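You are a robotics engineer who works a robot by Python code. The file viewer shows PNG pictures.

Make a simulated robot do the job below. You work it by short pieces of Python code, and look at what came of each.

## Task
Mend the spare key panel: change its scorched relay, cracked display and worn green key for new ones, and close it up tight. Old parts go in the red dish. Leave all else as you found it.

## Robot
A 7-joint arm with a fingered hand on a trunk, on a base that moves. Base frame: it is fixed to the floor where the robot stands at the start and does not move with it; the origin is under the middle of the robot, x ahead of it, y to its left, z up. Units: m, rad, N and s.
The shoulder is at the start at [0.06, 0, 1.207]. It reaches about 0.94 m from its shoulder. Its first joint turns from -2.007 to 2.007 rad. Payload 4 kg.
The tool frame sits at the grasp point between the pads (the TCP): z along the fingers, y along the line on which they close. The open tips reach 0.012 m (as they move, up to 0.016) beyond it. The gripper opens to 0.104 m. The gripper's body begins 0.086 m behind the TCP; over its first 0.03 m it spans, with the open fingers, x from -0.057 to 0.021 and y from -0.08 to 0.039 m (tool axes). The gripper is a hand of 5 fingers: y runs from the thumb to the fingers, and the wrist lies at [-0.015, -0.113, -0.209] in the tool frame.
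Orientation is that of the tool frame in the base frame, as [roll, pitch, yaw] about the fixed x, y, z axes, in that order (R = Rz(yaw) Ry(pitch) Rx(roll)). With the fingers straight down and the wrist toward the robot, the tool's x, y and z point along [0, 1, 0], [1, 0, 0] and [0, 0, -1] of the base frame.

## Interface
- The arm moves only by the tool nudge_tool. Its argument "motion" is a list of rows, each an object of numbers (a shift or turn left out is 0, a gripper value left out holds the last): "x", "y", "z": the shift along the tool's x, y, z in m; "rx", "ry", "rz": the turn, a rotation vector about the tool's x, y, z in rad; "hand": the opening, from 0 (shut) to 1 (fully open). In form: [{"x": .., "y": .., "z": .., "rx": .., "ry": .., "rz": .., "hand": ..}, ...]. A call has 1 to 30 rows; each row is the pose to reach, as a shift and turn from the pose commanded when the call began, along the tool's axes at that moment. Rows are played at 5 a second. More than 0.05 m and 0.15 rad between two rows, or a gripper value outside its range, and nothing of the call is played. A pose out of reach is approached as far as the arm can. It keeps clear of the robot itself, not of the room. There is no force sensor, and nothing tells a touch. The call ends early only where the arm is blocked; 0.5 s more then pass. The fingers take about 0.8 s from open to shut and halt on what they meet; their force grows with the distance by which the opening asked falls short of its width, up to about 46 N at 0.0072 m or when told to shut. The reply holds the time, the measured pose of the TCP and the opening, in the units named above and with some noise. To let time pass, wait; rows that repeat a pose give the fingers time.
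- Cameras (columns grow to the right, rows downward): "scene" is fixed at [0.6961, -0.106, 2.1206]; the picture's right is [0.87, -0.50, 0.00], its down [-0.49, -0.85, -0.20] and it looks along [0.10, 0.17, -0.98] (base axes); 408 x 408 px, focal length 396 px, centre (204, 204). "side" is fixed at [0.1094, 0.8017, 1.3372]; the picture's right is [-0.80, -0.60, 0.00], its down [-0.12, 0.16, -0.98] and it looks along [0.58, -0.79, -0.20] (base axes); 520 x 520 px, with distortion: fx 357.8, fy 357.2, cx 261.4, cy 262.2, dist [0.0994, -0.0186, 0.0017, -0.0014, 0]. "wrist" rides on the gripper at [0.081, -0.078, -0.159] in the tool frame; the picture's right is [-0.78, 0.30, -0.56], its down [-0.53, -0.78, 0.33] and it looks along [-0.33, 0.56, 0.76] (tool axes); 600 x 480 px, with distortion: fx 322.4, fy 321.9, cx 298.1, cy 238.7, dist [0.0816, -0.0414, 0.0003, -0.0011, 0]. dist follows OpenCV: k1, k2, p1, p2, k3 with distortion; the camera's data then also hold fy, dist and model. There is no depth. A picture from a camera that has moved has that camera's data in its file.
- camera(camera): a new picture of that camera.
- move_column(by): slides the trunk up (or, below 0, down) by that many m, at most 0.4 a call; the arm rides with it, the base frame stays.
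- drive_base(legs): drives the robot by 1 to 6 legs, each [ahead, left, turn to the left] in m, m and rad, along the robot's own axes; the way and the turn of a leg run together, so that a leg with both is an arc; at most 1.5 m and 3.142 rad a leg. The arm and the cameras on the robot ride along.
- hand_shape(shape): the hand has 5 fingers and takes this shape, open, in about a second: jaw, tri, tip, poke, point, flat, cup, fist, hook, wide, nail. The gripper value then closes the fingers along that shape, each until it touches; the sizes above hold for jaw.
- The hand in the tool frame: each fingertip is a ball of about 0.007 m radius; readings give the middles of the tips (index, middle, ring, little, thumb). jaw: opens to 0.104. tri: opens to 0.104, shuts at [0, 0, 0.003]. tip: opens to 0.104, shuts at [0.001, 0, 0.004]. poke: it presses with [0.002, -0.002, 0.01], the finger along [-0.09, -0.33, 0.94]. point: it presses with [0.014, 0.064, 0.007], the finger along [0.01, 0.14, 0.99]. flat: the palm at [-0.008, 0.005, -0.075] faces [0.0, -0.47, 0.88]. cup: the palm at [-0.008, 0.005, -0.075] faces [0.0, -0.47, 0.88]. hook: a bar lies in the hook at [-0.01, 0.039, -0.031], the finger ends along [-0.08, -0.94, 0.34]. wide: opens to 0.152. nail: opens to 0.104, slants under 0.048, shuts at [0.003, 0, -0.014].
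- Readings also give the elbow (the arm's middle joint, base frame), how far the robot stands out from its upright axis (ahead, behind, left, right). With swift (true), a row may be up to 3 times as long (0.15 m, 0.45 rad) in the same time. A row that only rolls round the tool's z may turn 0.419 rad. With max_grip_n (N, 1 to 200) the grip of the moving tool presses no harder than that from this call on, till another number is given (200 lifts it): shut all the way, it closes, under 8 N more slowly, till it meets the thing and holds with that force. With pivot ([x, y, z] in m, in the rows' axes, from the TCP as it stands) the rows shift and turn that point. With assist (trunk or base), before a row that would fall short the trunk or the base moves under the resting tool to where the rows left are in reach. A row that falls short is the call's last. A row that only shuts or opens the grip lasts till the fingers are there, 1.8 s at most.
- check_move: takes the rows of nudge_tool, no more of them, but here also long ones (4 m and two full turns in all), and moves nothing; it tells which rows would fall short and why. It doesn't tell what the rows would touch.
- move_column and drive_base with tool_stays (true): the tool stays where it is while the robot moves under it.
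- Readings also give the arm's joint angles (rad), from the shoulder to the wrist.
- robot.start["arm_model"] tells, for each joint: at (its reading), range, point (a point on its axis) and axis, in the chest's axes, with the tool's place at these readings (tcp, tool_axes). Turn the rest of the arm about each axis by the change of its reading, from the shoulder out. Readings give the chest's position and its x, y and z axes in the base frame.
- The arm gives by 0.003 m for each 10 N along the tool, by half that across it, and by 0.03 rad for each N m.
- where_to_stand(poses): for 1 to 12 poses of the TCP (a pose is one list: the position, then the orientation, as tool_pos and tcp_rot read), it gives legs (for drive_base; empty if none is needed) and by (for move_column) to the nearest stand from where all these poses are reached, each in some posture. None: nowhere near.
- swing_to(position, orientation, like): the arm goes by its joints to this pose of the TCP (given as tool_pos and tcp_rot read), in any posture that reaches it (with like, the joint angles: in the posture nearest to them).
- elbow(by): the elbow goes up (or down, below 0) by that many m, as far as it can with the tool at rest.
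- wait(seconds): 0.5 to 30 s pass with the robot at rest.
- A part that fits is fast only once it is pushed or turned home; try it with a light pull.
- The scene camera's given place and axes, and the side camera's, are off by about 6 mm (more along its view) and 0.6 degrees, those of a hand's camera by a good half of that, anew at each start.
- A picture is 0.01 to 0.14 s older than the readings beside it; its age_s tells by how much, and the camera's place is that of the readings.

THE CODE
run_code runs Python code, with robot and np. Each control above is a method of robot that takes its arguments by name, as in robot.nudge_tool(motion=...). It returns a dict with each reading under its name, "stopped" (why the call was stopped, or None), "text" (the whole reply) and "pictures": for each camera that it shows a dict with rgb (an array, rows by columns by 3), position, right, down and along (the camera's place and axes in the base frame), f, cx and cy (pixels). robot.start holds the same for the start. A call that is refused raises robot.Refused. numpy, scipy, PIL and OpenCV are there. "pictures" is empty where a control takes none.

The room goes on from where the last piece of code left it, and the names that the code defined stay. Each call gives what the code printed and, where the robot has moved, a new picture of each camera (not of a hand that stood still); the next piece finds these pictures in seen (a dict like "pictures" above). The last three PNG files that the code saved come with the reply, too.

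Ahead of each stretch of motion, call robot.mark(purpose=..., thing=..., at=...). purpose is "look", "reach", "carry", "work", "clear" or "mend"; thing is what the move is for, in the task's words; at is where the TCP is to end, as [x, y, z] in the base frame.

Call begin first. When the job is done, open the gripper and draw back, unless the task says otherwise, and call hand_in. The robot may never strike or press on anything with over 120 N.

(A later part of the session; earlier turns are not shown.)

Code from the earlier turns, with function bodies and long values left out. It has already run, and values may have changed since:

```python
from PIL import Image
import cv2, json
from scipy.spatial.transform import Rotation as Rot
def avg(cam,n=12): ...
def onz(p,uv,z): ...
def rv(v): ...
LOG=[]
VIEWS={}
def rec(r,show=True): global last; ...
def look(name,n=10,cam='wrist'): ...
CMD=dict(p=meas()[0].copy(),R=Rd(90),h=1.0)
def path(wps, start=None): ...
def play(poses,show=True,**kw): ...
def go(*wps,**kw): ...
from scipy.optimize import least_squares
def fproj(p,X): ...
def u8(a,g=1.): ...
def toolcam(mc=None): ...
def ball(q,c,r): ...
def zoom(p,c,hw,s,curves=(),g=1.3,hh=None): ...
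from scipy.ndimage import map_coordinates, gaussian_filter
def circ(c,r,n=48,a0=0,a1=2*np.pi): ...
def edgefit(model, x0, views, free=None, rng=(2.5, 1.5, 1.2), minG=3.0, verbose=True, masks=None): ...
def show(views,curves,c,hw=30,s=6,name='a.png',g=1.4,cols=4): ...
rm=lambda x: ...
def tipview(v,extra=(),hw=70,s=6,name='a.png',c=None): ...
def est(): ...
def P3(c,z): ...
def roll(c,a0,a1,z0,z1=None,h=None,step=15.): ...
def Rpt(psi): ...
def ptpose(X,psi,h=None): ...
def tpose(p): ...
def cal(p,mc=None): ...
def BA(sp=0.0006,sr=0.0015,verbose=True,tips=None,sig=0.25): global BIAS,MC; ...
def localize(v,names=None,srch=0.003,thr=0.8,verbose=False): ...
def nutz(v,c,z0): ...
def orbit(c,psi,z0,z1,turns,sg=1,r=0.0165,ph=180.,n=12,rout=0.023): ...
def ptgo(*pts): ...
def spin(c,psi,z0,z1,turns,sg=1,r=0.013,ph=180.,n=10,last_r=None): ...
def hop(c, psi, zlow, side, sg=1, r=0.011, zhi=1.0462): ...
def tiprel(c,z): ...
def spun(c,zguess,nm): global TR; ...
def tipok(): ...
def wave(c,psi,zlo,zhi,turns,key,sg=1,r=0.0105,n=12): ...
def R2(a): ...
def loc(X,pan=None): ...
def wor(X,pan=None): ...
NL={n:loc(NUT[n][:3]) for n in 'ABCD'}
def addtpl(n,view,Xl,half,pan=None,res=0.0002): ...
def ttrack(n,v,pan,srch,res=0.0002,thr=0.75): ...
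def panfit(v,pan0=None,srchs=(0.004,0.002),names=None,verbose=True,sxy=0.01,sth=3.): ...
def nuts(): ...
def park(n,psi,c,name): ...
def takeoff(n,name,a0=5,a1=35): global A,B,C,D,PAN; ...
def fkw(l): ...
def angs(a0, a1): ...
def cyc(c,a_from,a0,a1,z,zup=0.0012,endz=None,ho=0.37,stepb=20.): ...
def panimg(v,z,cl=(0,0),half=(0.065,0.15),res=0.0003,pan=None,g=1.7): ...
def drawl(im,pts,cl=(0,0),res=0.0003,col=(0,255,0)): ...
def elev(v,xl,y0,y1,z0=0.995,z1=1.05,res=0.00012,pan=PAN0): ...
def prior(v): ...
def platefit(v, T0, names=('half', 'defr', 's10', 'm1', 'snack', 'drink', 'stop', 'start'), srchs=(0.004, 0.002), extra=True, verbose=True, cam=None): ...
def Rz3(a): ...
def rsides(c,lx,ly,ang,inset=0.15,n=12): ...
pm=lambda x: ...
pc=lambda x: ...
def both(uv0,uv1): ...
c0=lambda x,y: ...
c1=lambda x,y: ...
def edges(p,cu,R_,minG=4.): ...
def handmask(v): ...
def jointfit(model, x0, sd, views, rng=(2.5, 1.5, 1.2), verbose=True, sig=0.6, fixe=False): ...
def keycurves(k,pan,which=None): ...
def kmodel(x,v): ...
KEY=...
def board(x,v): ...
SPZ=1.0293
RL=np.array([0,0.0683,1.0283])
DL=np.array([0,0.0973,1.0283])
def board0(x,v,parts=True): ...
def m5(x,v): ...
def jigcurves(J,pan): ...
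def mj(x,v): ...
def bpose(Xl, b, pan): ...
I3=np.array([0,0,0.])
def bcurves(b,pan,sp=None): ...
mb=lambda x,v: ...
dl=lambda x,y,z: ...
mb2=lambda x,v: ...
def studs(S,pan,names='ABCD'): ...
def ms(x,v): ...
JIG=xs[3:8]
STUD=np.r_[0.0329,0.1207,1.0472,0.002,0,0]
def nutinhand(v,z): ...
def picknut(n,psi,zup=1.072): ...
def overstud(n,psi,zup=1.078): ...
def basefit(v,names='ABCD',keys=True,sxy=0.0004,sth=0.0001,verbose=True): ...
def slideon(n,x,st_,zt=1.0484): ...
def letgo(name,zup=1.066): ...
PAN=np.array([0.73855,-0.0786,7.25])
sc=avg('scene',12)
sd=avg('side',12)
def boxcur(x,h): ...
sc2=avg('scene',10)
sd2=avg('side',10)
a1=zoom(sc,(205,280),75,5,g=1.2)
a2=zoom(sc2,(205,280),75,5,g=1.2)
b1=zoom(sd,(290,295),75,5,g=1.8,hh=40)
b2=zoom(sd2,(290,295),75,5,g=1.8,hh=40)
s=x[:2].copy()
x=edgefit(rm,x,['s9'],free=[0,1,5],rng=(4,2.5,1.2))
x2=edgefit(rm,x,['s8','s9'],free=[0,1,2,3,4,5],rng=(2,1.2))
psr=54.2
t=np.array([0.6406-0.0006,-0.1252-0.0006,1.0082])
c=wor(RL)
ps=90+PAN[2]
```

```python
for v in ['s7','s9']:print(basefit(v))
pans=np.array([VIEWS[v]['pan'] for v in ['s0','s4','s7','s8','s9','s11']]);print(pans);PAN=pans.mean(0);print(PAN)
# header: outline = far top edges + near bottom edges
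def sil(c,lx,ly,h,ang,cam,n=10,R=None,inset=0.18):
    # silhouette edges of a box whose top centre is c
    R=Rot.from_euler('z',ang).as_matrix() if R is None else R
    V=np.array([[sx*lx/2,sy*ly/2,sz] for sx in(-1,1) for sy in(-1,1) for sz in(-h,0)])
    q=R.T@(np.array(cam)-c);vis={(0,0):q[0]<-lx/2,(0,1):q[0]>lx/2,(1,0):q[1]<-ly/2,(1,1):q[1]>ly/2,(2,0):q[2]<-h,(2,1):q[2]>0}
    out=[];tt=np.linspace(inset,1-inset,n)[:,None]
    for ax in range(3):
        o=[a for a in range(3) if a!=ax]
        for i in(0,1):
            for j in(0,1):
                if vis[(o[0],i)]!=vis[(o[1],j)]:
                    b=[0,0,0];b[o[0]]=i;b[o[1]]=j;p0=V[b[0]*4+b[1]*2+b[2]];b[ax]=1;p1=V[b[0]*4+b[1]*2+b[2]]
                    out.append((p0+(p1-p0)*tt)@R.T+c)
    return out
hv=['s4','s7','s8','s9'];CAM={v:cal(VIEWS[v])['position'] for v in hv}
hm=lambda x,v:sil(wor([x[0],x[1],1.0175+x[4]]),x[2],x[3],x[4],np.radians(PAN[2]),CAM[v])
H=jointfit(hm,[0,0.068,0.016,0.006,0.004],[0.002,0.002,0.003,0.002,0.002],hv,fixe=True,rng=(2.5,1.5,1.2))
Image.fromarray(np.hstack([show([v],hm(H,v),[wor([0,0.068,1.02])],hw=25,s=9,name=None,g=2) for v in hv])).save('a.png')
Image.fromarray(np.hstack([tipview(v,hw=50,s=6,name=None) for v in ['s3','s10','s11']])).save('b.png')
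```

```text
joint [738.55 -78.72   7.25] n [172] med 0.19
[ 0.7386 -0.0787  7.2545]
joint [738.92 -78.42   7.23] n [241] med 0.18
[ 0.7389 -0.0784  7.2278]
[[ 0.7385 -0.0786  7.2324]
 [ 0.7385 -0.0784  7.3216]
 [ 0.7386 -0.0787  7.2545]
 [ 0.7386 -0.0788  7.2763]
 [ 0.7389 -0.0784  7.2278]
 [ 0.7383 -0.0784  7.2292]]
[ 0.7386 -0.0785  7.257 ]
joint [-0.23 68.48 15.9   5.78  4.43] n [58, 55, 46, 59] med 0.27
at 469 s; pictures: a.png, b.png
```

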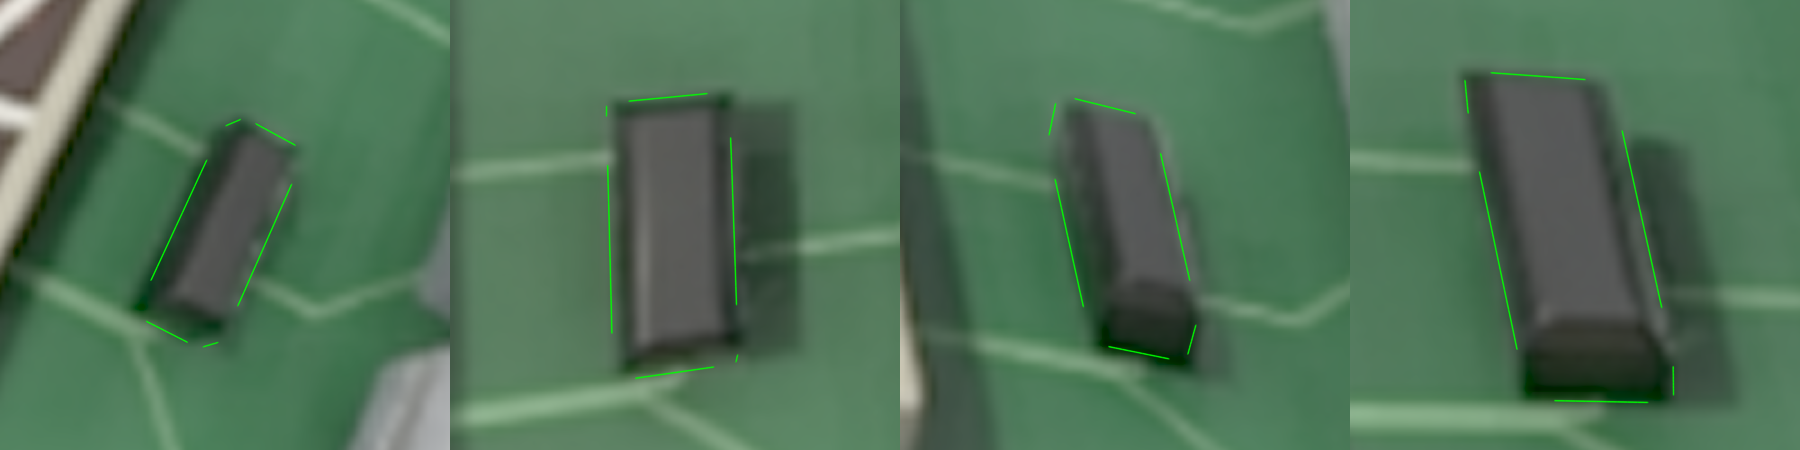

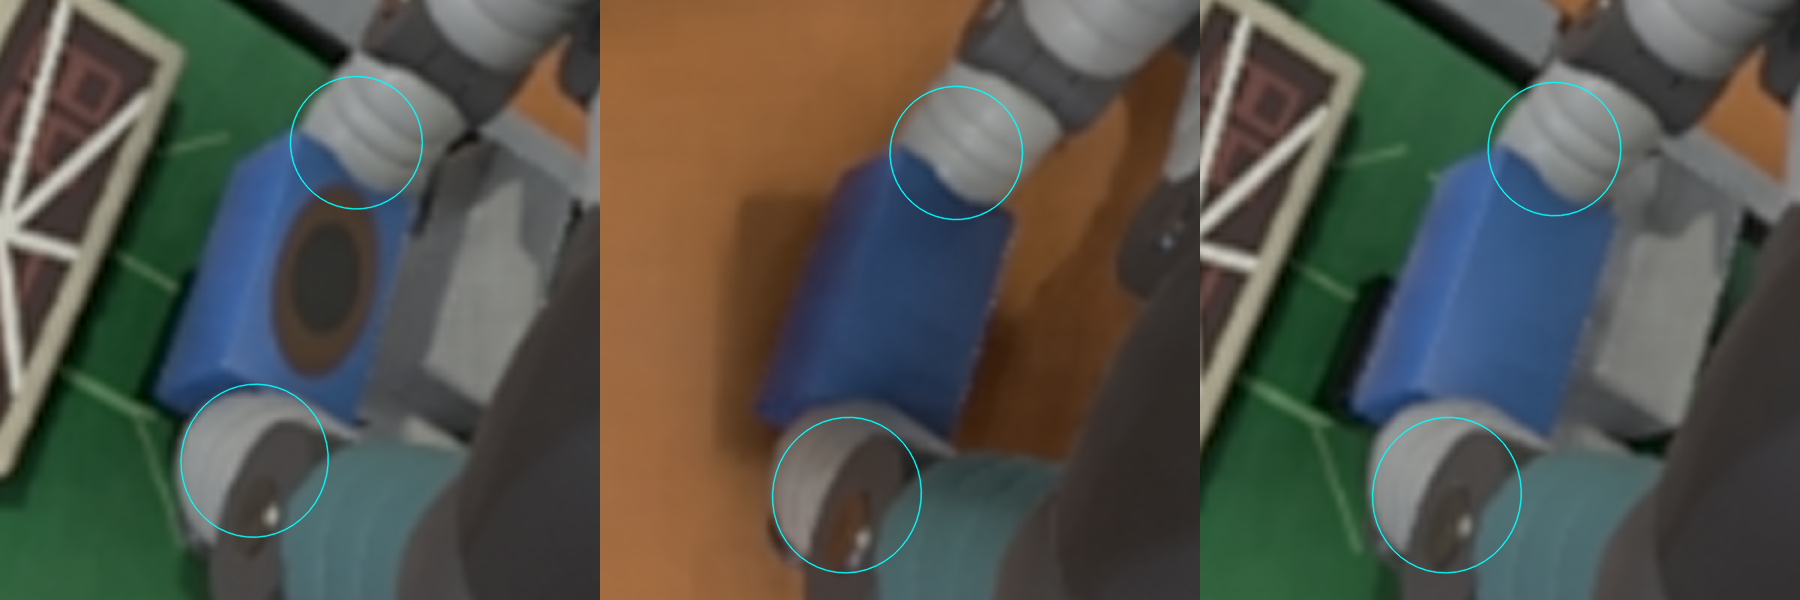

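```python
def boxedges(lx,ly,h,n=14,inset=0.08):
    # part frame: origin top centre, z up
    tt=np.linspace(inset,1-inset,n)[:,None];E={}
    P=lambda sx,sy,z:np.array([sx*lx/2,sy*ly/2,z])
    seg=lambda a,b:a+(b-a)*tt
    for nm,z in(('t',0),('b',-h)):
        E[nm+'y+']=seg(P(-1,1,z),P(1,1,z));E[nm+'y-']=seg(P(-1,-1,z),P(1,-1,z));E[nm+'x+']=seg(P(1,-1,z),P(1,1,z));E[nm+'x-']=seg(P(-1,-1,z),P(-1,1,z))
    for sx in(-1,1):
        for sy in(-1,1):E['v%s%s'%('+-'[sx<0],'+-'[sy<0])]=seg(P(sx,sy,0),P(sx,sy,-h))
    return E
REND=np.array([[0,1,0],[1,0,0],[0,0,-1.]])   # part x along tool y (end pinch)
def inhand(v,cur,T0,sd,R0=REND,rng=(3,2,1.3,1.2),balls=0.0078,name=None,hw=50,s=8):
    q=toolcam();q['f32']=VIEWS[v]['f32'];q['rgb']=VIEWS[v]['rgb'];tips=np.array(VIEWS[v]['st']['fingertips'])
    M=np.zeros((480,600),np.uint8)
    for i in(0,1,4):cv2.fillPoly(M,[np.round(ball(q,tips[i],balls)).astype(np.int32)],1)
    mod=lambda T:[cu@(rv(T[3:])@R0).T+T[:3] for cu in cur]
    T0=np.array(T0,float);sd=np.array(sd,float);T=T0.copy()
    for R_ in rng:
        o=[edges(q,cu,R_) for cu in mod(T)];ok=np.concatenate([a[0] for a in o]);t=np.concatenate([a[1] for a in o]);nr=np.concatenate([a[2] for a in o])
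        ti=np.clip(np.round(t).astype(int),0,[599,479]);ok&=M[ti[:,1],ti[:,0]]==0
        def res(y):
            d=((fproj(q,np.concatenate(mod(T0+y*sd))[ok])-t[ok])*nr[ok]).sum(1)
            return np.r_[y,np.sign(d)*np.sqrt(np.log1p((d/0.35)**2))*0.35/0.5]
        s_=least_squares(res,(T-T0)/sd);T=T0+s_.x*sd
    print(v,'in hand mm',np.round(T[:3]*1e3,2),'deg',np.round(np.degrees(T[3:]),2),'n',ok.sum(),'med',round(np.median(np.abs(s_.fun[6:]))*0.5,2))
    im=zoom(q,fproj(q,T[:3])[0],hw,s,[fproj(q,cu) for cu in mod(T)]+[(fproj(q,np.concatenate(mod(T))[ok][i:i+1]),(255,0,0)) for i in range(0,0)],1.4)
    return T,im
E=boxedges(0.028,0.016,0.011);cur=[E['by+'],E['ty+'],E['ty-'],E['tx+'],E['v++'],E['bx-'][7:]]
ims=[];TT={}
for v in['s1','s3','s10','s11']:
    TT[v],im=inhand(v,cur,[0,-0.001,0.0005,0,0,0],[0.002,0.002,0.001,0.02,0.05,0.05],hw=42,s=6);ims.append(im)
    tp,R=tpose(VIEWS[v]);print('   world',tp+R@TT[v][:3],'local',loc(tp+R@TT[v][:3]))
Image.fromarray(np.hstack(ims)).save('a.png')
```

```text
s1 in hand mm [ 1.59 -0.44 -0.44] deg [ 0.49  0.38 -2.19] n 58 med 0.16
   world [ 0.7296 -0.0099  1.0289] local [-0.0002  0.0692  1.0289]
s3 in hand mm [0.97 0.51 0.15] deg [ 0.56  1.39 -1.13] n 48 med 0.17
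   world [ 0.7321 -0.0109  1.0438] local [0.0022 0.0679 1.0438]
s10 in hand mm [ 0.74 -0.71  0.8 ] deg [ 0.6  -2.71 -0.58] n 51 med 0.2
   world [ 0.6406 -0.125   1.0073] local [-0.1031 -0.0337  1.0073]
s11 in hand mm [ 0.2  -0.61  0.84] deg [0.68 3.04 0.17] n 44 med 0.15
   world [ 0.7297 -0.0108  1.0499] local [-0.0003  0.0683  1.0499]
at 469 s; pictures: none, as the robot has not moved
```

View /workdir/runs/start0/a.png

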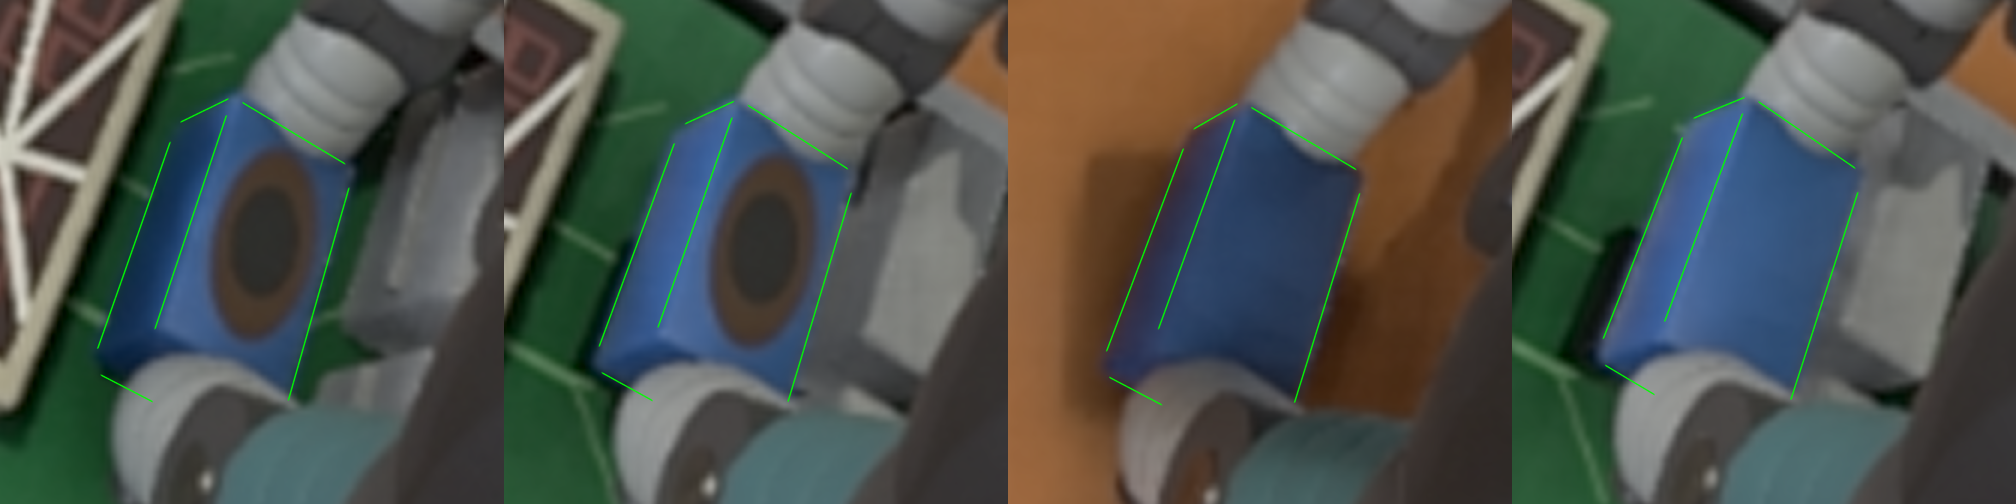

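```python
t=CMD['p']+np.array([0.0,0.0003,0]);robot.mark(purpose='work',thing='new relay',at=[t[0],t[1],1.027])
go((P3(t,1.038),None,None,0.006),(P3(t,1.0265),None,None,0.0023),(None,None,None))
look('s12',10);prior('s12');print('dz',est()-CMD['p'],basefit('s12'))
T,im=inhand('s12',cur,TT['s11'],[0.002,0.002,0.001,0.02,0.05,0.05],hw=42,s=6);tp,R=tpose(VIEWS['s12']);print(loc(tp+R@T[:3]))
Image.fromarray(np.hstack([tipview(v,hw=70,s=6,name=None) for v in ['s1','s12']])).save('a.png')
```

```text
t 470.7 cmd [ 0.7299 -0.0105  1.0265] 97.2 | err mm [ 0.6 -0.4  3. ] mrad [-0.4 -5.1  2.6] | read-meas [-0.3  1.5 -0.8] gap 0.0248 q [0.073, 0.248, -0.374, 2.014, 0.953, 0.501, -1.306] stop None
joint [738.66 -78.53   7.28] n [94] med 0.23
dz [ 0.0006 -0.0004  0.0029] [ 0.7387 -0.0785  7.2764]
s12 in hand mm [-0.14 -0.31  0.09] deg [ 0.88  0.17 -0.22] n 49 med 0.18
[0.0002 0.0679 1.0298]
at 471 s; pictures: scene, wrist, side, a.png
```

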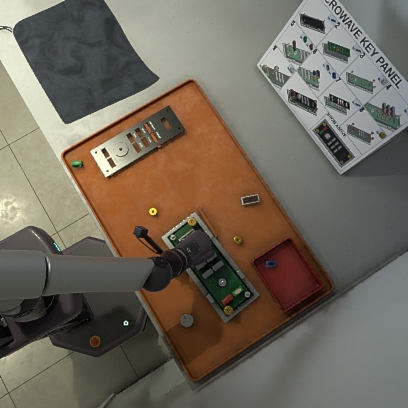

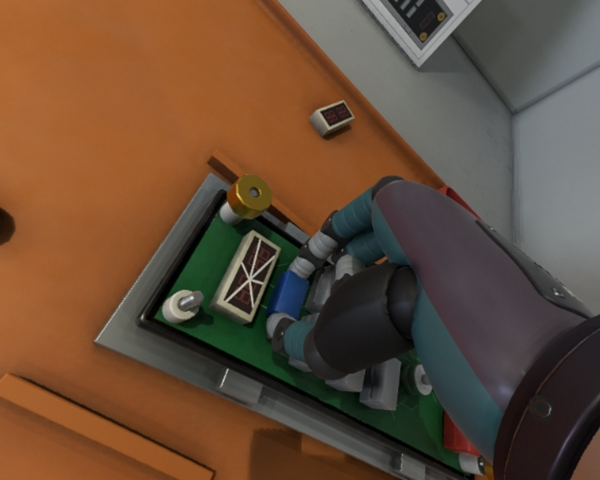

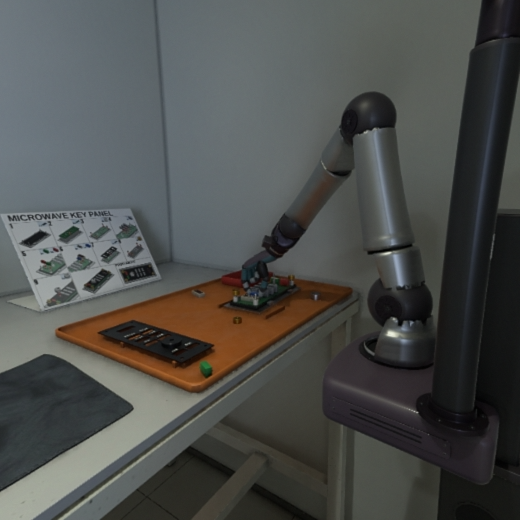

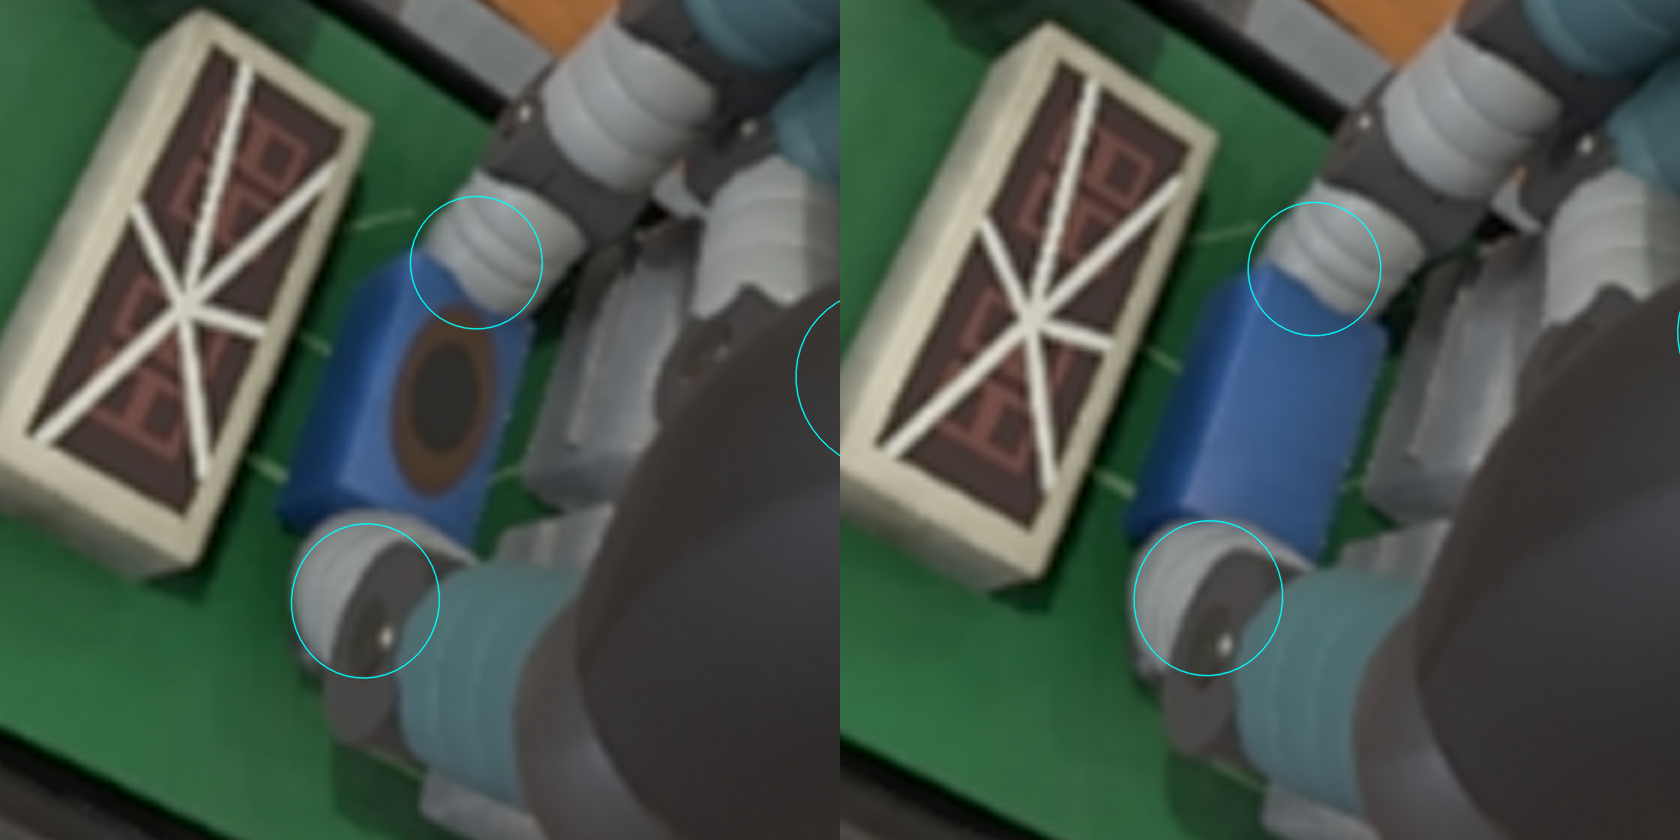

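```python
go((P3(t,1.023),None,None,0.0018),(None,None,None))
look('s13',10);prior('s13');print('dz',est()-CMD['p'],basefit('s13'))
T,im=inhand('s13',cur,TT['s11'],[0.002,0.002,0.001,0.02,0.05,0.05],hw=42,s=6);tp,R=tpose(VIEWS['s13']);print(loc(tp+R@T[:3]))
go((P3(t,1.0325),None,None,0.0032),(None,None,None))
look('s14',10);prior('s14');print('dz',est()-CMD['p'])
Image.fromarray(np.hstack([tipview(v,hw=110,s=4,name=None) for v in ['s13','s14']])).save('a.png')
```

```text
t 471.3 cmd [ 0.7299 -0.0105  1.023 ] 97.2 | err mm [-0.3  1.1  4.7] mrad [-0.5 -6.2  0.6] | read-meas [-0.4  1.1  0.3] gap 0.0248 q [0.075, 0.251, -0.37, 2.016, 0.962, 0.497, -1.312] stop None
joint [738.24 -77.99   7.26] n [100] med 0.23
dz [-0.0003  0.0009  0.0051] [ 0.7382 -0.078   7.2634]
s13 in hand mm [-0.33 -0.17 -0.15] deg [ 0.93  0.3  -0.41] n 48 med 0.17
[-0.      0.0684  1.0286]
t 472.4 cmd [ 0.7299 -0.0105  1.0325] 97.2 | err mm [ 0.1 -0.6 -1. ] mrad [-0.8  0.7  3.2] | read-meas [ 0.3  2.  -0.3] gap 0.0245 q [0.068, 0.243, -0.377, 2.011, 0.935, 0.506, -1.286] stop None
dz [ 0.0004 -0.0004 -0.0009]
at 473 s; pictures: scene, wrist, side, a.png
```

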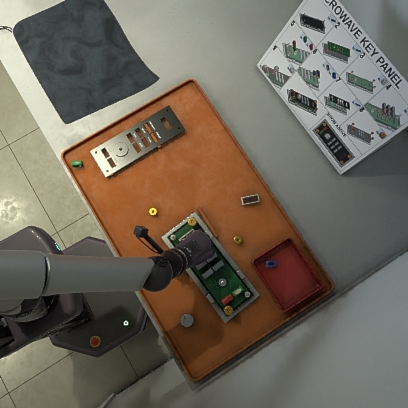

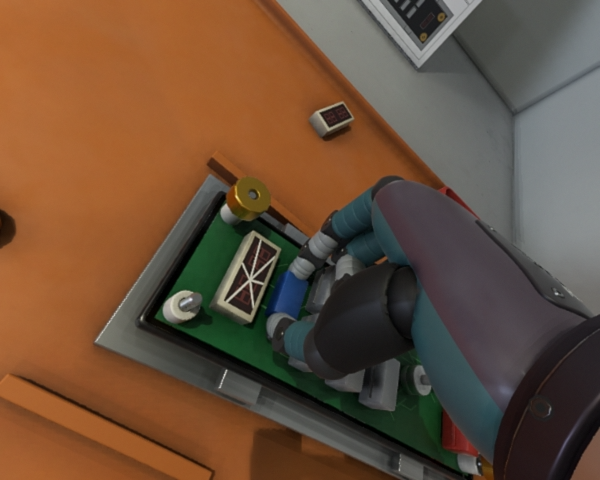

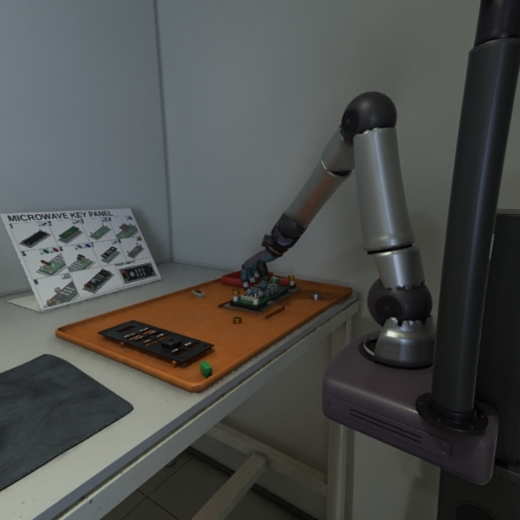

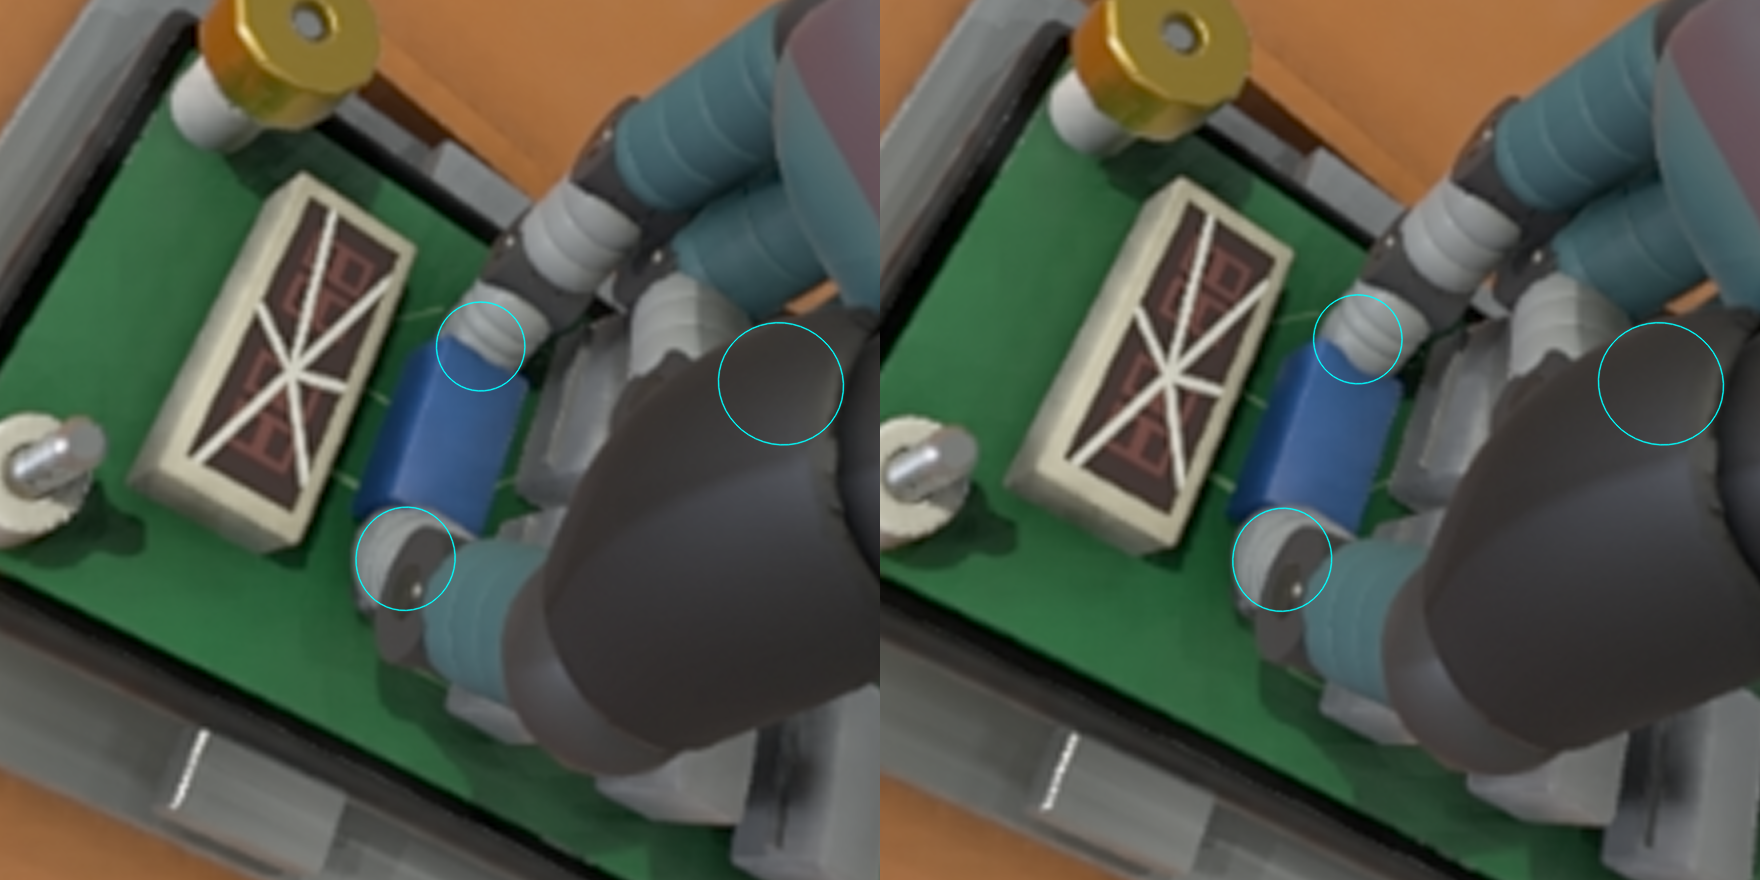

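```python
def boardrel(v,parts,hint=0.0,verbose=True):
    # board pose from the fixed parts, then each named part's own offset
    def m(x,v):
        pan=np.r_[x[6:8],x[8]*1e3];b=x[:6]
        o=[bpose(cu,b,pan) for cu in keycurves(KEY,I3)]+[bpose(cu,b,pan) for cu in parts]+[bpose(circ([*NL['A'][:2],SPZ],0.007,24),b,pan)]
        return o+jigcurves(JIG,pan)+studs(STUD,pan,'A')+[circ(np.r_[wor(NL['B'],pan)[:2],1.048],0.0113,24)]
    x=jointfit(m,[0,0,0,hint,0,0,*PAN[:2],PAN[2]*1e-3],[0.0005,0.0005,0.0005,0.02,0.01,0.003,0.0002,0.0002,0.00005],[v],verbose=verbose,rng=(3,2,1.3))
    return x,m
dcur=rsides(DL,0.05,0.024,0)
for v,hint in(('s1',0),('s12',0),('s13',0),('s14',0.012)):
    x,m=boardrel(v,dcur,hint);b=x[:6];pan=np.r_[x[6:8],x[8]*1e3]
    T,_=inhand(v,cur,TT['s11'],[0.002,0.002,0.001,0.02,0.05,0.05]);tp,R=tpose(VIEWS[v])
    print('  seat',loc(bpose(RL,b,pan)),'relay',loc(tp+R@T[:3]),'diff mm',np.round((loc(tp+R@T[:3])-loc(bpose(RL,b,pan)))*1e3,2))
```

```text
joint [ -0.13   0.24   0.12  -1.52   7.78  -1.17 738.52 -78.36   7.26] n [172] med 0.2
s1 in hand mm [ 1.51 -0.28 -0.28] deg [ 1.04  0.59 -1.96] n 58 med 0.16
  seat [0.0001 0.0687 1.0281] relay [0.0001 0.0682 1.0288] diff mm [-0.06 -0.5   0.7 ]
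joint [ -0.34   0.16   0.01  -2.16   2.29  -0.71 738.6  -78.54   7.27] n [173] med 0.21
s12 in hand mm [-0.14 -0.31  0.09] deg [ 0.88  0.17 -0.22] n 49 med 0.18
  seat [-0.0002  0.0685  1.0279] relay [0.0001 0.068  1.0297] diff mm [ 0.27 -0.5   1.8 ]
joint [ -0.52   0.32   0.18  -1.01   5.47  -0.58 738.45 -78.33   7.26] n [179] med 0.19
s13 in hand mm [-0.33 -0.17 -0.15] deg [ 0.93  0.3  -0.41] n 48 med 0.17
  seat [-0.0005  0.0688  1.0283] relay [0.0001 0.0681 1.0287] diff mm [ 0.59 -0.79  0.38]
joint [ -0.32   0.23   0.14   7.97   8.51  -0.44 738.53 -78.59   7.26] n [169] med 0.18
s14 in hand mm [ 0.04 -1.17  0.38] deg [ 0.5  -0.04 -0.7 ] n 53 med 0.06
  seat [-0.0002  0.0684  1.03  ] relay [-0.0006  0.0684  1.0315] diff mm [-0.38  0.01  1.57]
at 473 s; pictures: none, as the robot has not moved
```

```python
def align(va,vb,box,mask=None):
    A=VIEWS[va]['f32'].mean(2).astype(np.float32);B=VIEWS[vb]['f32'].mean(2).astype(np.float32)
    m=np.zeros(A.shape,np.uint8);cv2.fillPoly(m,[np.array(box,np.int32)],1)
    ys,xs=np.nonzero(m);a=A[ys,xs]
    def res(y):
        b=map_coordinates(B,[ys+y[1],xs+y[0]],order=1);return (b-b.mean())/b.std()-(a-a.mean())/a.std()
    return least_squares(res,[0.,0.],diff_step=None,x_scale=1.,jac='3-point',method='trf').x if False else minimize(lambda y:(res(y)**2).mean(),[0,0],method='Nelder-Mead',options=dict(initial_simplex=[[0,0],[1,0],[0,1]],xatol=0.01)).x
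from scipy.optimize import minimize
dispbox=[(255,230),(283,250),(253,326),(213,310)]
for va,vb in(('s13','s12'),('s13','s14'),('s1','s2')):
    print(va,vb,'display',align(va,vb,dispbox))
ims=[]
for v,ref in(('s1','s1'),('s2','s1'),('s12','s1'),('s13','s1'),('s14','s1')):
    sh=align(ref,v,dispbox) if v!=ref else np.zeros(2)
    M=np.array([[1,0,-sh[0]],[0,1,-sh[1]]],np.float32);im=cv2.warpAffine(VIEWS[v]['f32'].astype(np.float32),M,(600,480),flags=cv2.INTER_CUBIC)
    z=zoom({'f32':im,'rgb':im},(280,292),24,8,[np.array([[281,268],[268,308.]]),np.array([[309,280],[299,315.]])],1.7,hh=32);ims.append(z);print(v,sh)
Image.fromarray(np.hstack(ims)).save('b.png')
```

```text
s13 s12 display [-1.1102  0.4641]
s13 s14 display [-0.6958  0.9045]
s1 s2 display [ 2.1476 -0.5011]
s1 [0. 0.]
s2 [ 2.1476 -0.5011]
s12 [1.1173 2.3076]
s13 [2.2344 1.8296]
s14 [1.5466 2.6976]
at 473 s; pictures: b.png
```

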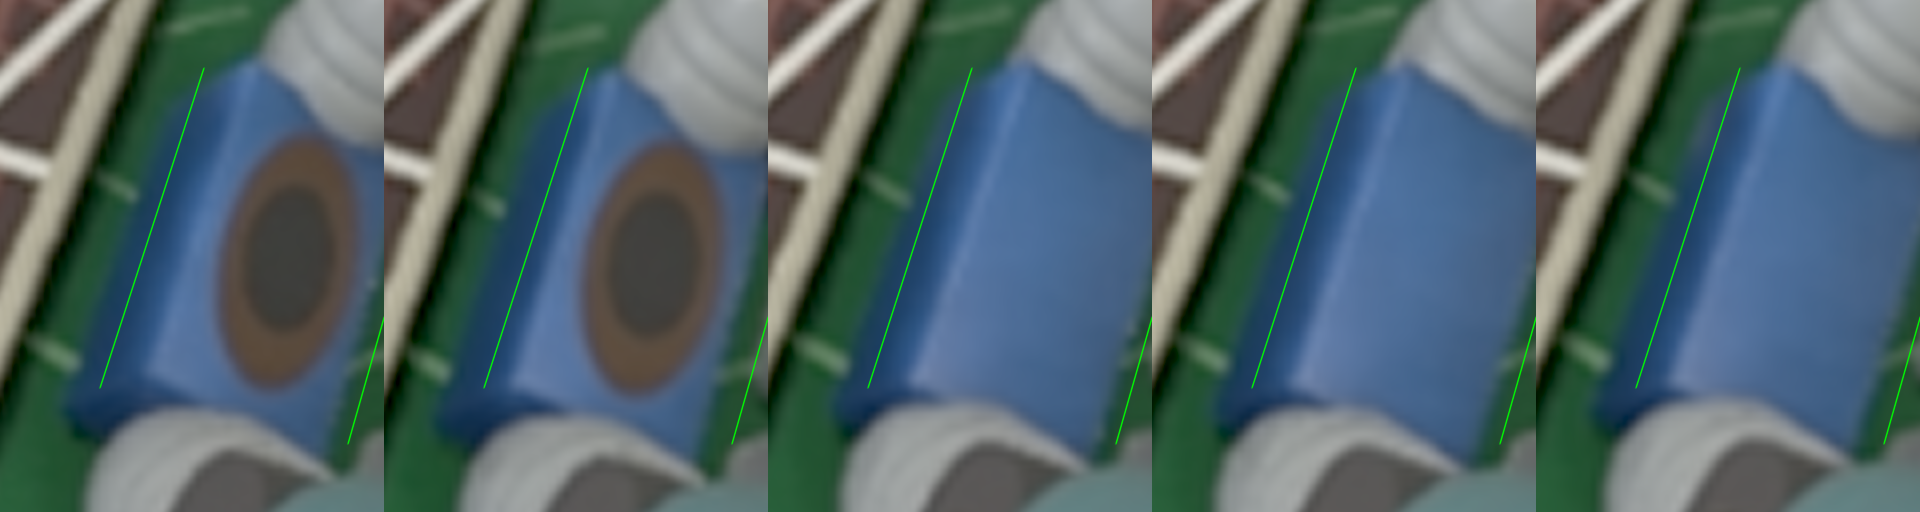

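```python
go((P3(t,1.027),None,None,0.003))
c=wor(DL);ps=90+PAN[2]
robot.mark(purpose='clear',thing='new relay',at=[t[0],t[1],1.036])
play([(P3(t,1.0285),CMD['R'],0.4),(P3(t,1.036),CMD['R'],0.62)],show=False)
robot.mark(purpose='reach',thing='cracked display',at=[c[0],c[1],1.029])
go((P3(c,1.040),ps,0.62,0.016),(None,None,0.62))
look('u0',10);prior('u0');print(basefit('u0'),tpose(VIEWS['u0'])[0]-CMD['p'])
xd=edgefit(pm,[DL[0],DL[1],1.0283,0.05,0.024,0.0],['u0'],free=[0,1])
xr=edgefit(pm,[RL[0],RL[1],1.0283,0.028,0.016,0.0],['u0'],free=[0,1])
tipview('u0',pm(xd)+pm(xr),hw=100,s=5,name='a.png');
```

```text
t 473.4 cmd [ 0.7299 -0.0105  1.027 ] 97.2 | err mm [ 0.3 -0.3  2.3] mrad [-1.1 -4.6  0.9] | read-meas [-1.2  1.3 -0.7] gap 0.0245 q [0.075, 0.248, -0.372, 2.014, 0.953, 0.501, -1.306] stop None
t 475.5 cmd [0.7263 0.018  1.04  ] 97.3 | err mm [ 0.7 -0.9 -0.6] mrad [ 0.3 -1.5  3. ] | read-meas [-0.3  2.5 -0.1] gap 0.0636 q [-0.009, 0.188, -0.375, 2.046, 0.848, 0.464, -1.154] stop None
joint [738.7  -78.54   7.26] n [118] med 0.18
[ 0.7387 -0.0785  7.2574] [ 0.0006 -0.0004 -0.0002]
fit [0.     0.0976 1.0283 0.05   0.024  0.    ] n 39 med 0.19
fit [0.0013 0.0678 1.0283 0.028  0.016  0.    ] n 32 med 0.06
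at 475 s; pictures: scene, wrist, side, a.png
```

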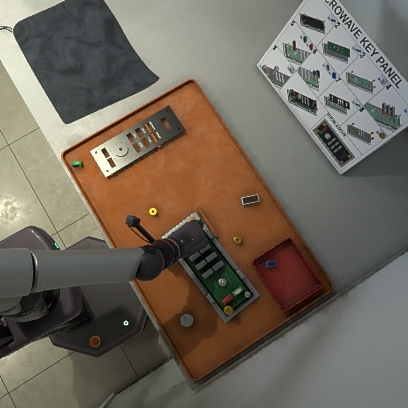

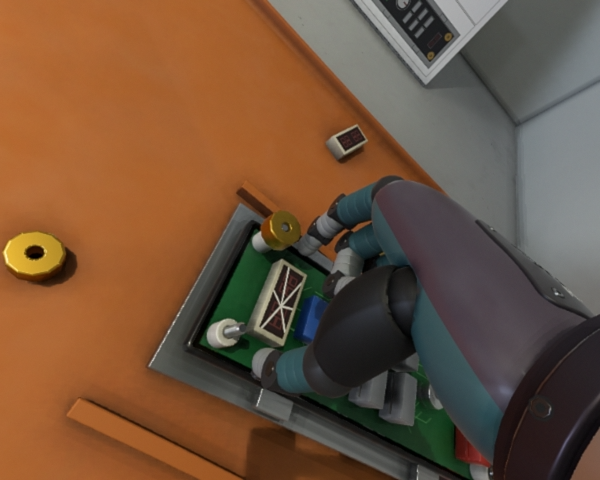

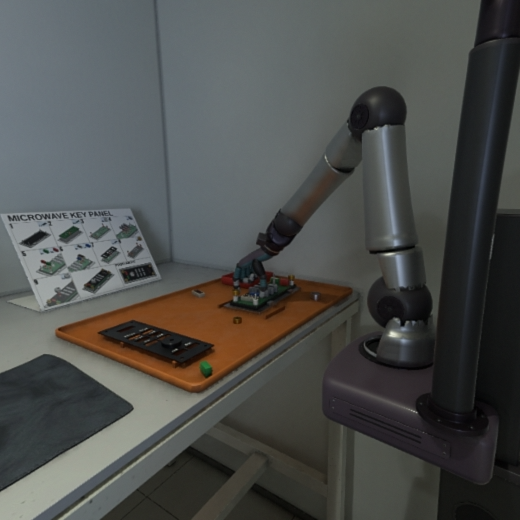

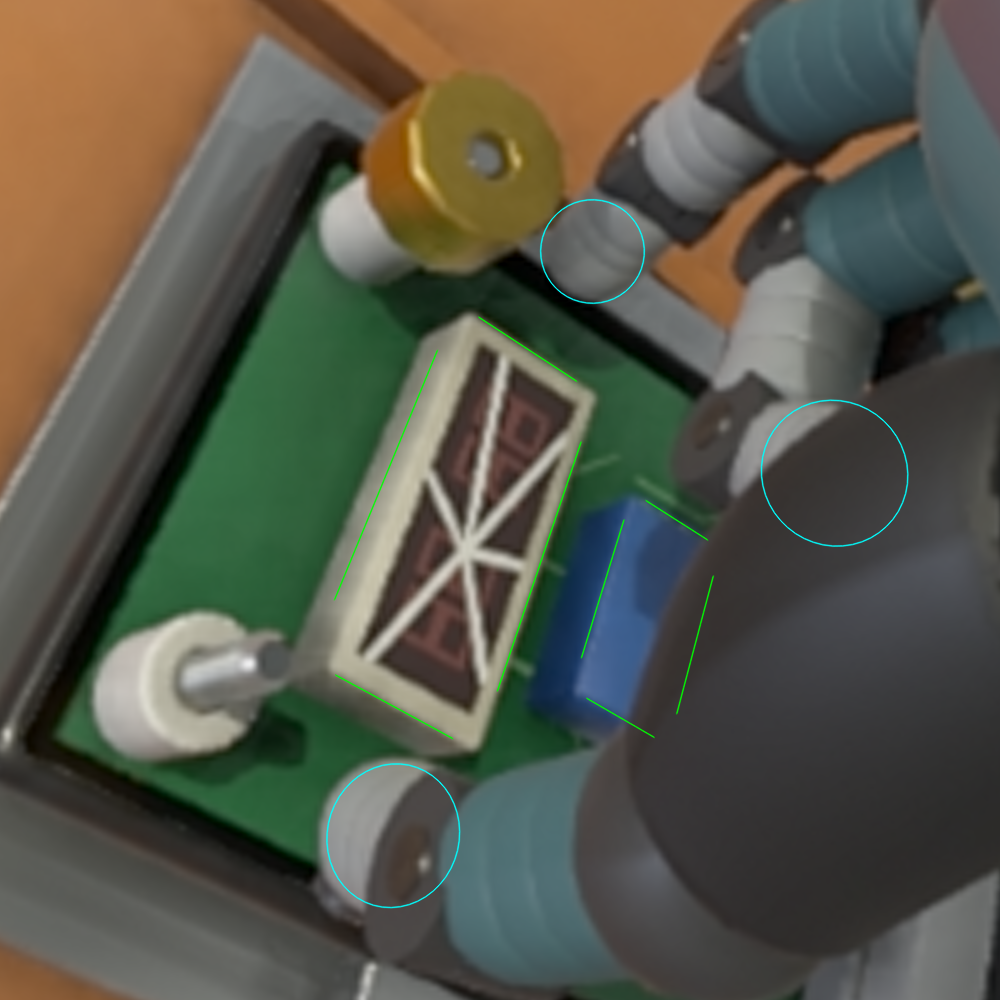

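```python
t=np.r_[wor([-0.0002,0.0972,0])[:2]+np.array([-0.0003,0.0002]),1.0292]
go((t+[0,0,0.003],ps,0.6,0.008),(t,ps,0.58,0.003),(None,None,0.0),max_grip_n=16)
look('u1',8);prior('u1')
robot.mark(purpose='work',thing='cracked display',at=[t[0],t[1],1.045])
go((t+[0,0,0.0155],None,None,0.002),(None,None,None))
look('u2',8);prior('u2');print('dz',(est()-CMD['p']))
Image.fromarray(np.hstack([tipview(v,hw=110,s=4,name=None) for v in ['u1','u2']])).save('a.png')
```

```text
t 477.9 cmd [0.7258 0.0181 1.0292] 97.3 | err mm [ 0.1 -0.1 -0.3] mrad [-0.1 -2.5  1.4] | read-meas [ 0.1  2.4 -0.1] gap 0.0429 q [0.012, 0.208, -0.354, 2.059, 0.908, 0.443, -1.215] stop None
t 480.6 cmd [0.7258 0.0181 1.0447] 97.3 | err mm [-0.1 -0.3  0.5] mrad [ 0.2 -3.4  2.5] | read-meas [-1.2  1.  -0.5] gap 0.0421 q [-0.014, 0.178, -0.379, 2.04, 0.822, 0.473, -1.126] stop None
dz [-0.0005 -0.0005  0.0005]
at 481 s; pictures: scene, wrist, side, a.png
```

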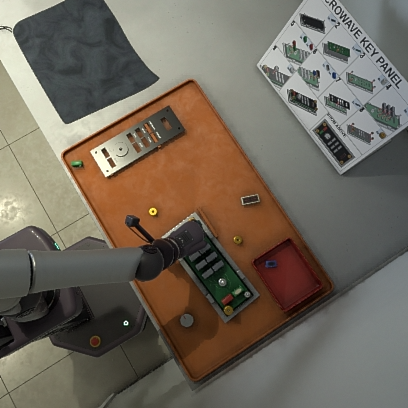

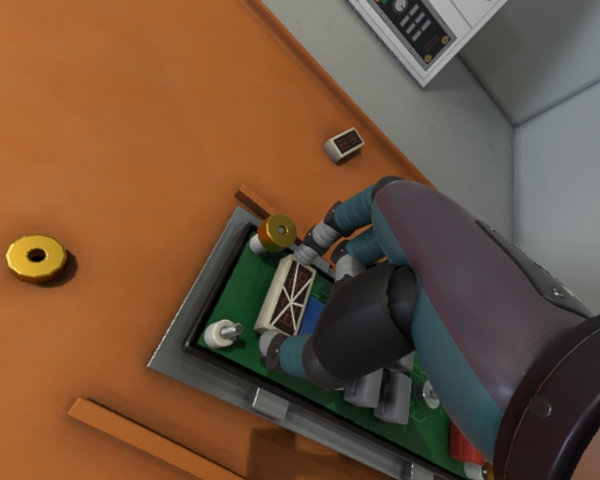

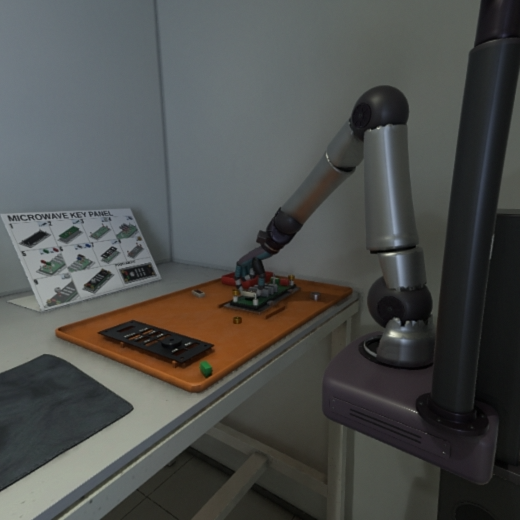

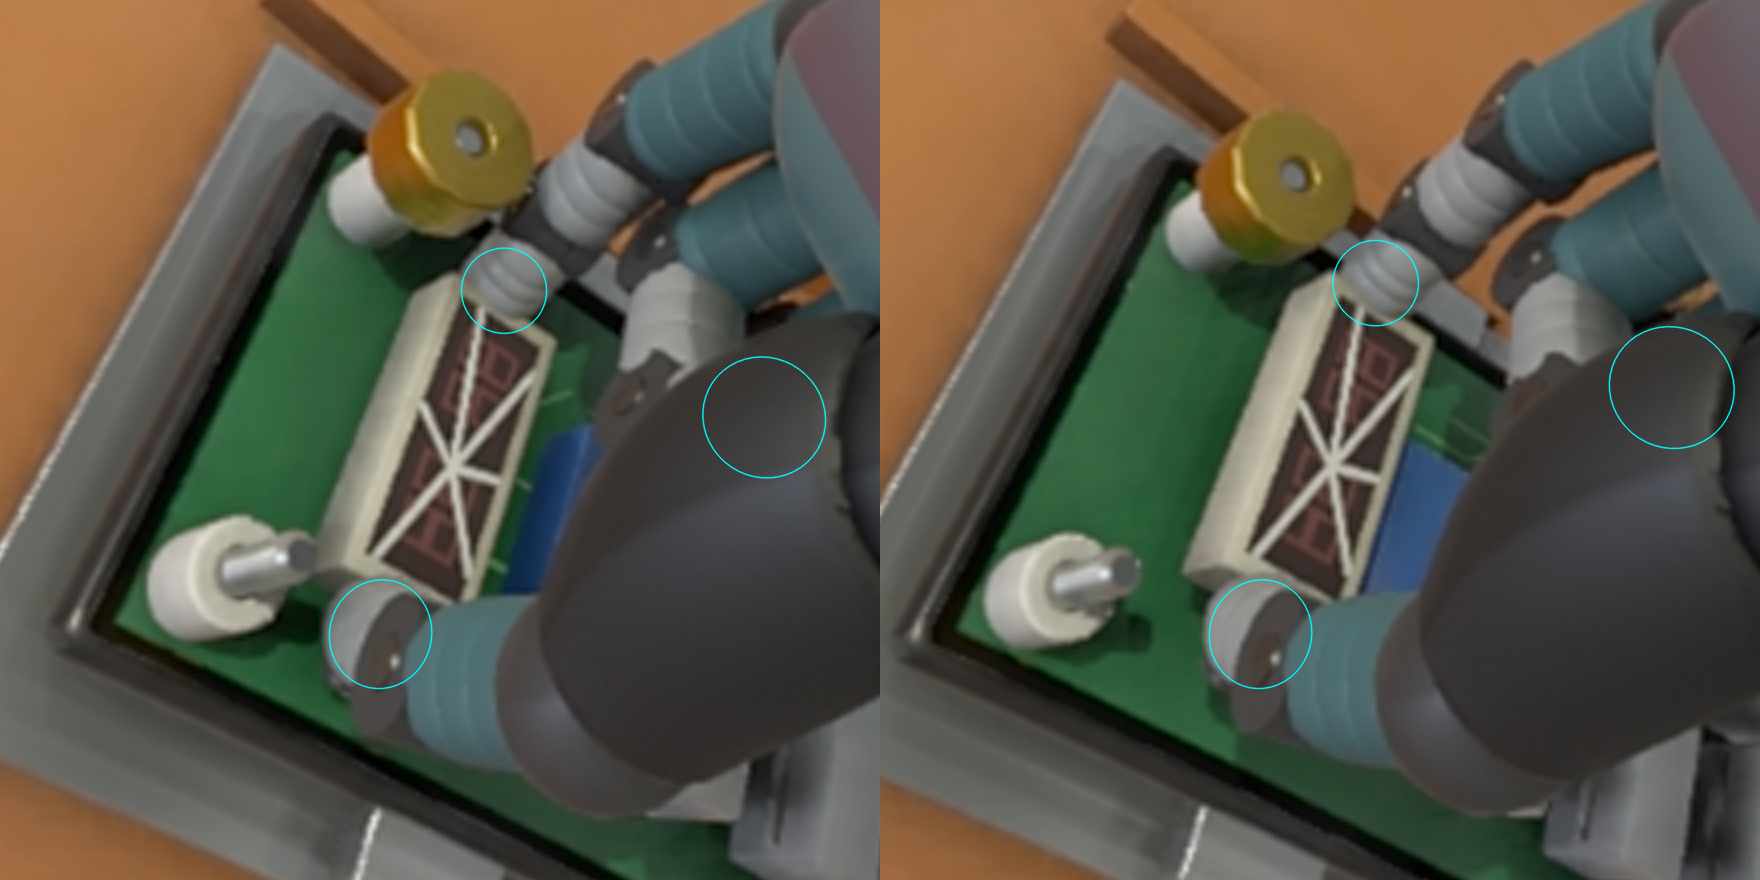

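```python
d=np.array([0.903,-0.218]);robot.mark(purpose='carry',thing='cracked display',at=[d[0],d[1],1.0135])
go((t+[0.0,-0.001,0.034],None,None,0.01),(t+[0.012,-0.014,0.052],None,None,0.025))
look('u3',10);prior('u3')
go((P3(d-np.array([0.012,-0.016]),1.068),65,None,0.04),(P3(d,1.04),65,None,0.02),(P3(d,1.02),65,None,0.012),(P3(d,1.0138),65,None,0.004))
look('u4',4);print(last['finger_gap'])
robot.mark(purpose='clear',thing='cracked display',at=[d[0],d[1],1.06])
play([(CMD['p'],CMD['R'],0.58)]+path([(P3(d,1.032),None,0.6,0.01),(P3(d,1.06),None,0.62,0.028)],start=(CMD['p'],CMD['R'],0.58)))
look('u5',8);prior('u5');print(basefit('u3'))
Image.fromarray(np.hstack([show(['u3'],rsides(wor(DL)-[0,0,0.011],0.05,0.024,np.radians(PAN[2])),[wor(DL)-[0,0,0.011]],hw=55,s=8,name=None,g=1.6),tipview('u5',hw=110,s=4,name=None)])).save('a.png')
```

```text
t 481.9 cmd [0.7378 0.0041 1.0812] 97.3 | err mm [ 0.1  0.2 -1.4] mrad [ 0.5 -2.   2.6] | read-meas [ 0.2  1.4 -0.9] gap 0.0421 q [-0.021, 0.162, -0.417, 1.941, 0.702, 0.576, -1.007] stop None
t 485.0 cmd [ 0.903  -0.218   1.0138] 65.0 | err mm [ 1.1 -1.  -1.3] mrad [ 1.  -3.2  1.9] | read-meas [-1.3  1.2  1. ] gap 0.0421 q [0.199, 0.874, -0.592, 1.173, 0.822, 0.637, -0.562] stop None
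0.0421
t 487.1 cmd [ 0.903 -0.218  1.06 ] 65.0 | err mm [ 0.3 -0.5 -2.4] mrad [ 1.5 -3.1  0.1] | read-meas [-0.1  1.3  1.4] gap 0.0673 q [0.187, 0.831, -0.634, 1.117, 0.768, 0.733, -0.494] stop None
joint [738.58 -78.33   7.21] n [148] med 0.21
[ 0.7386 -0.0783  7.2126]
at 487 s; pictures: scene, wrist, side, a.png
```

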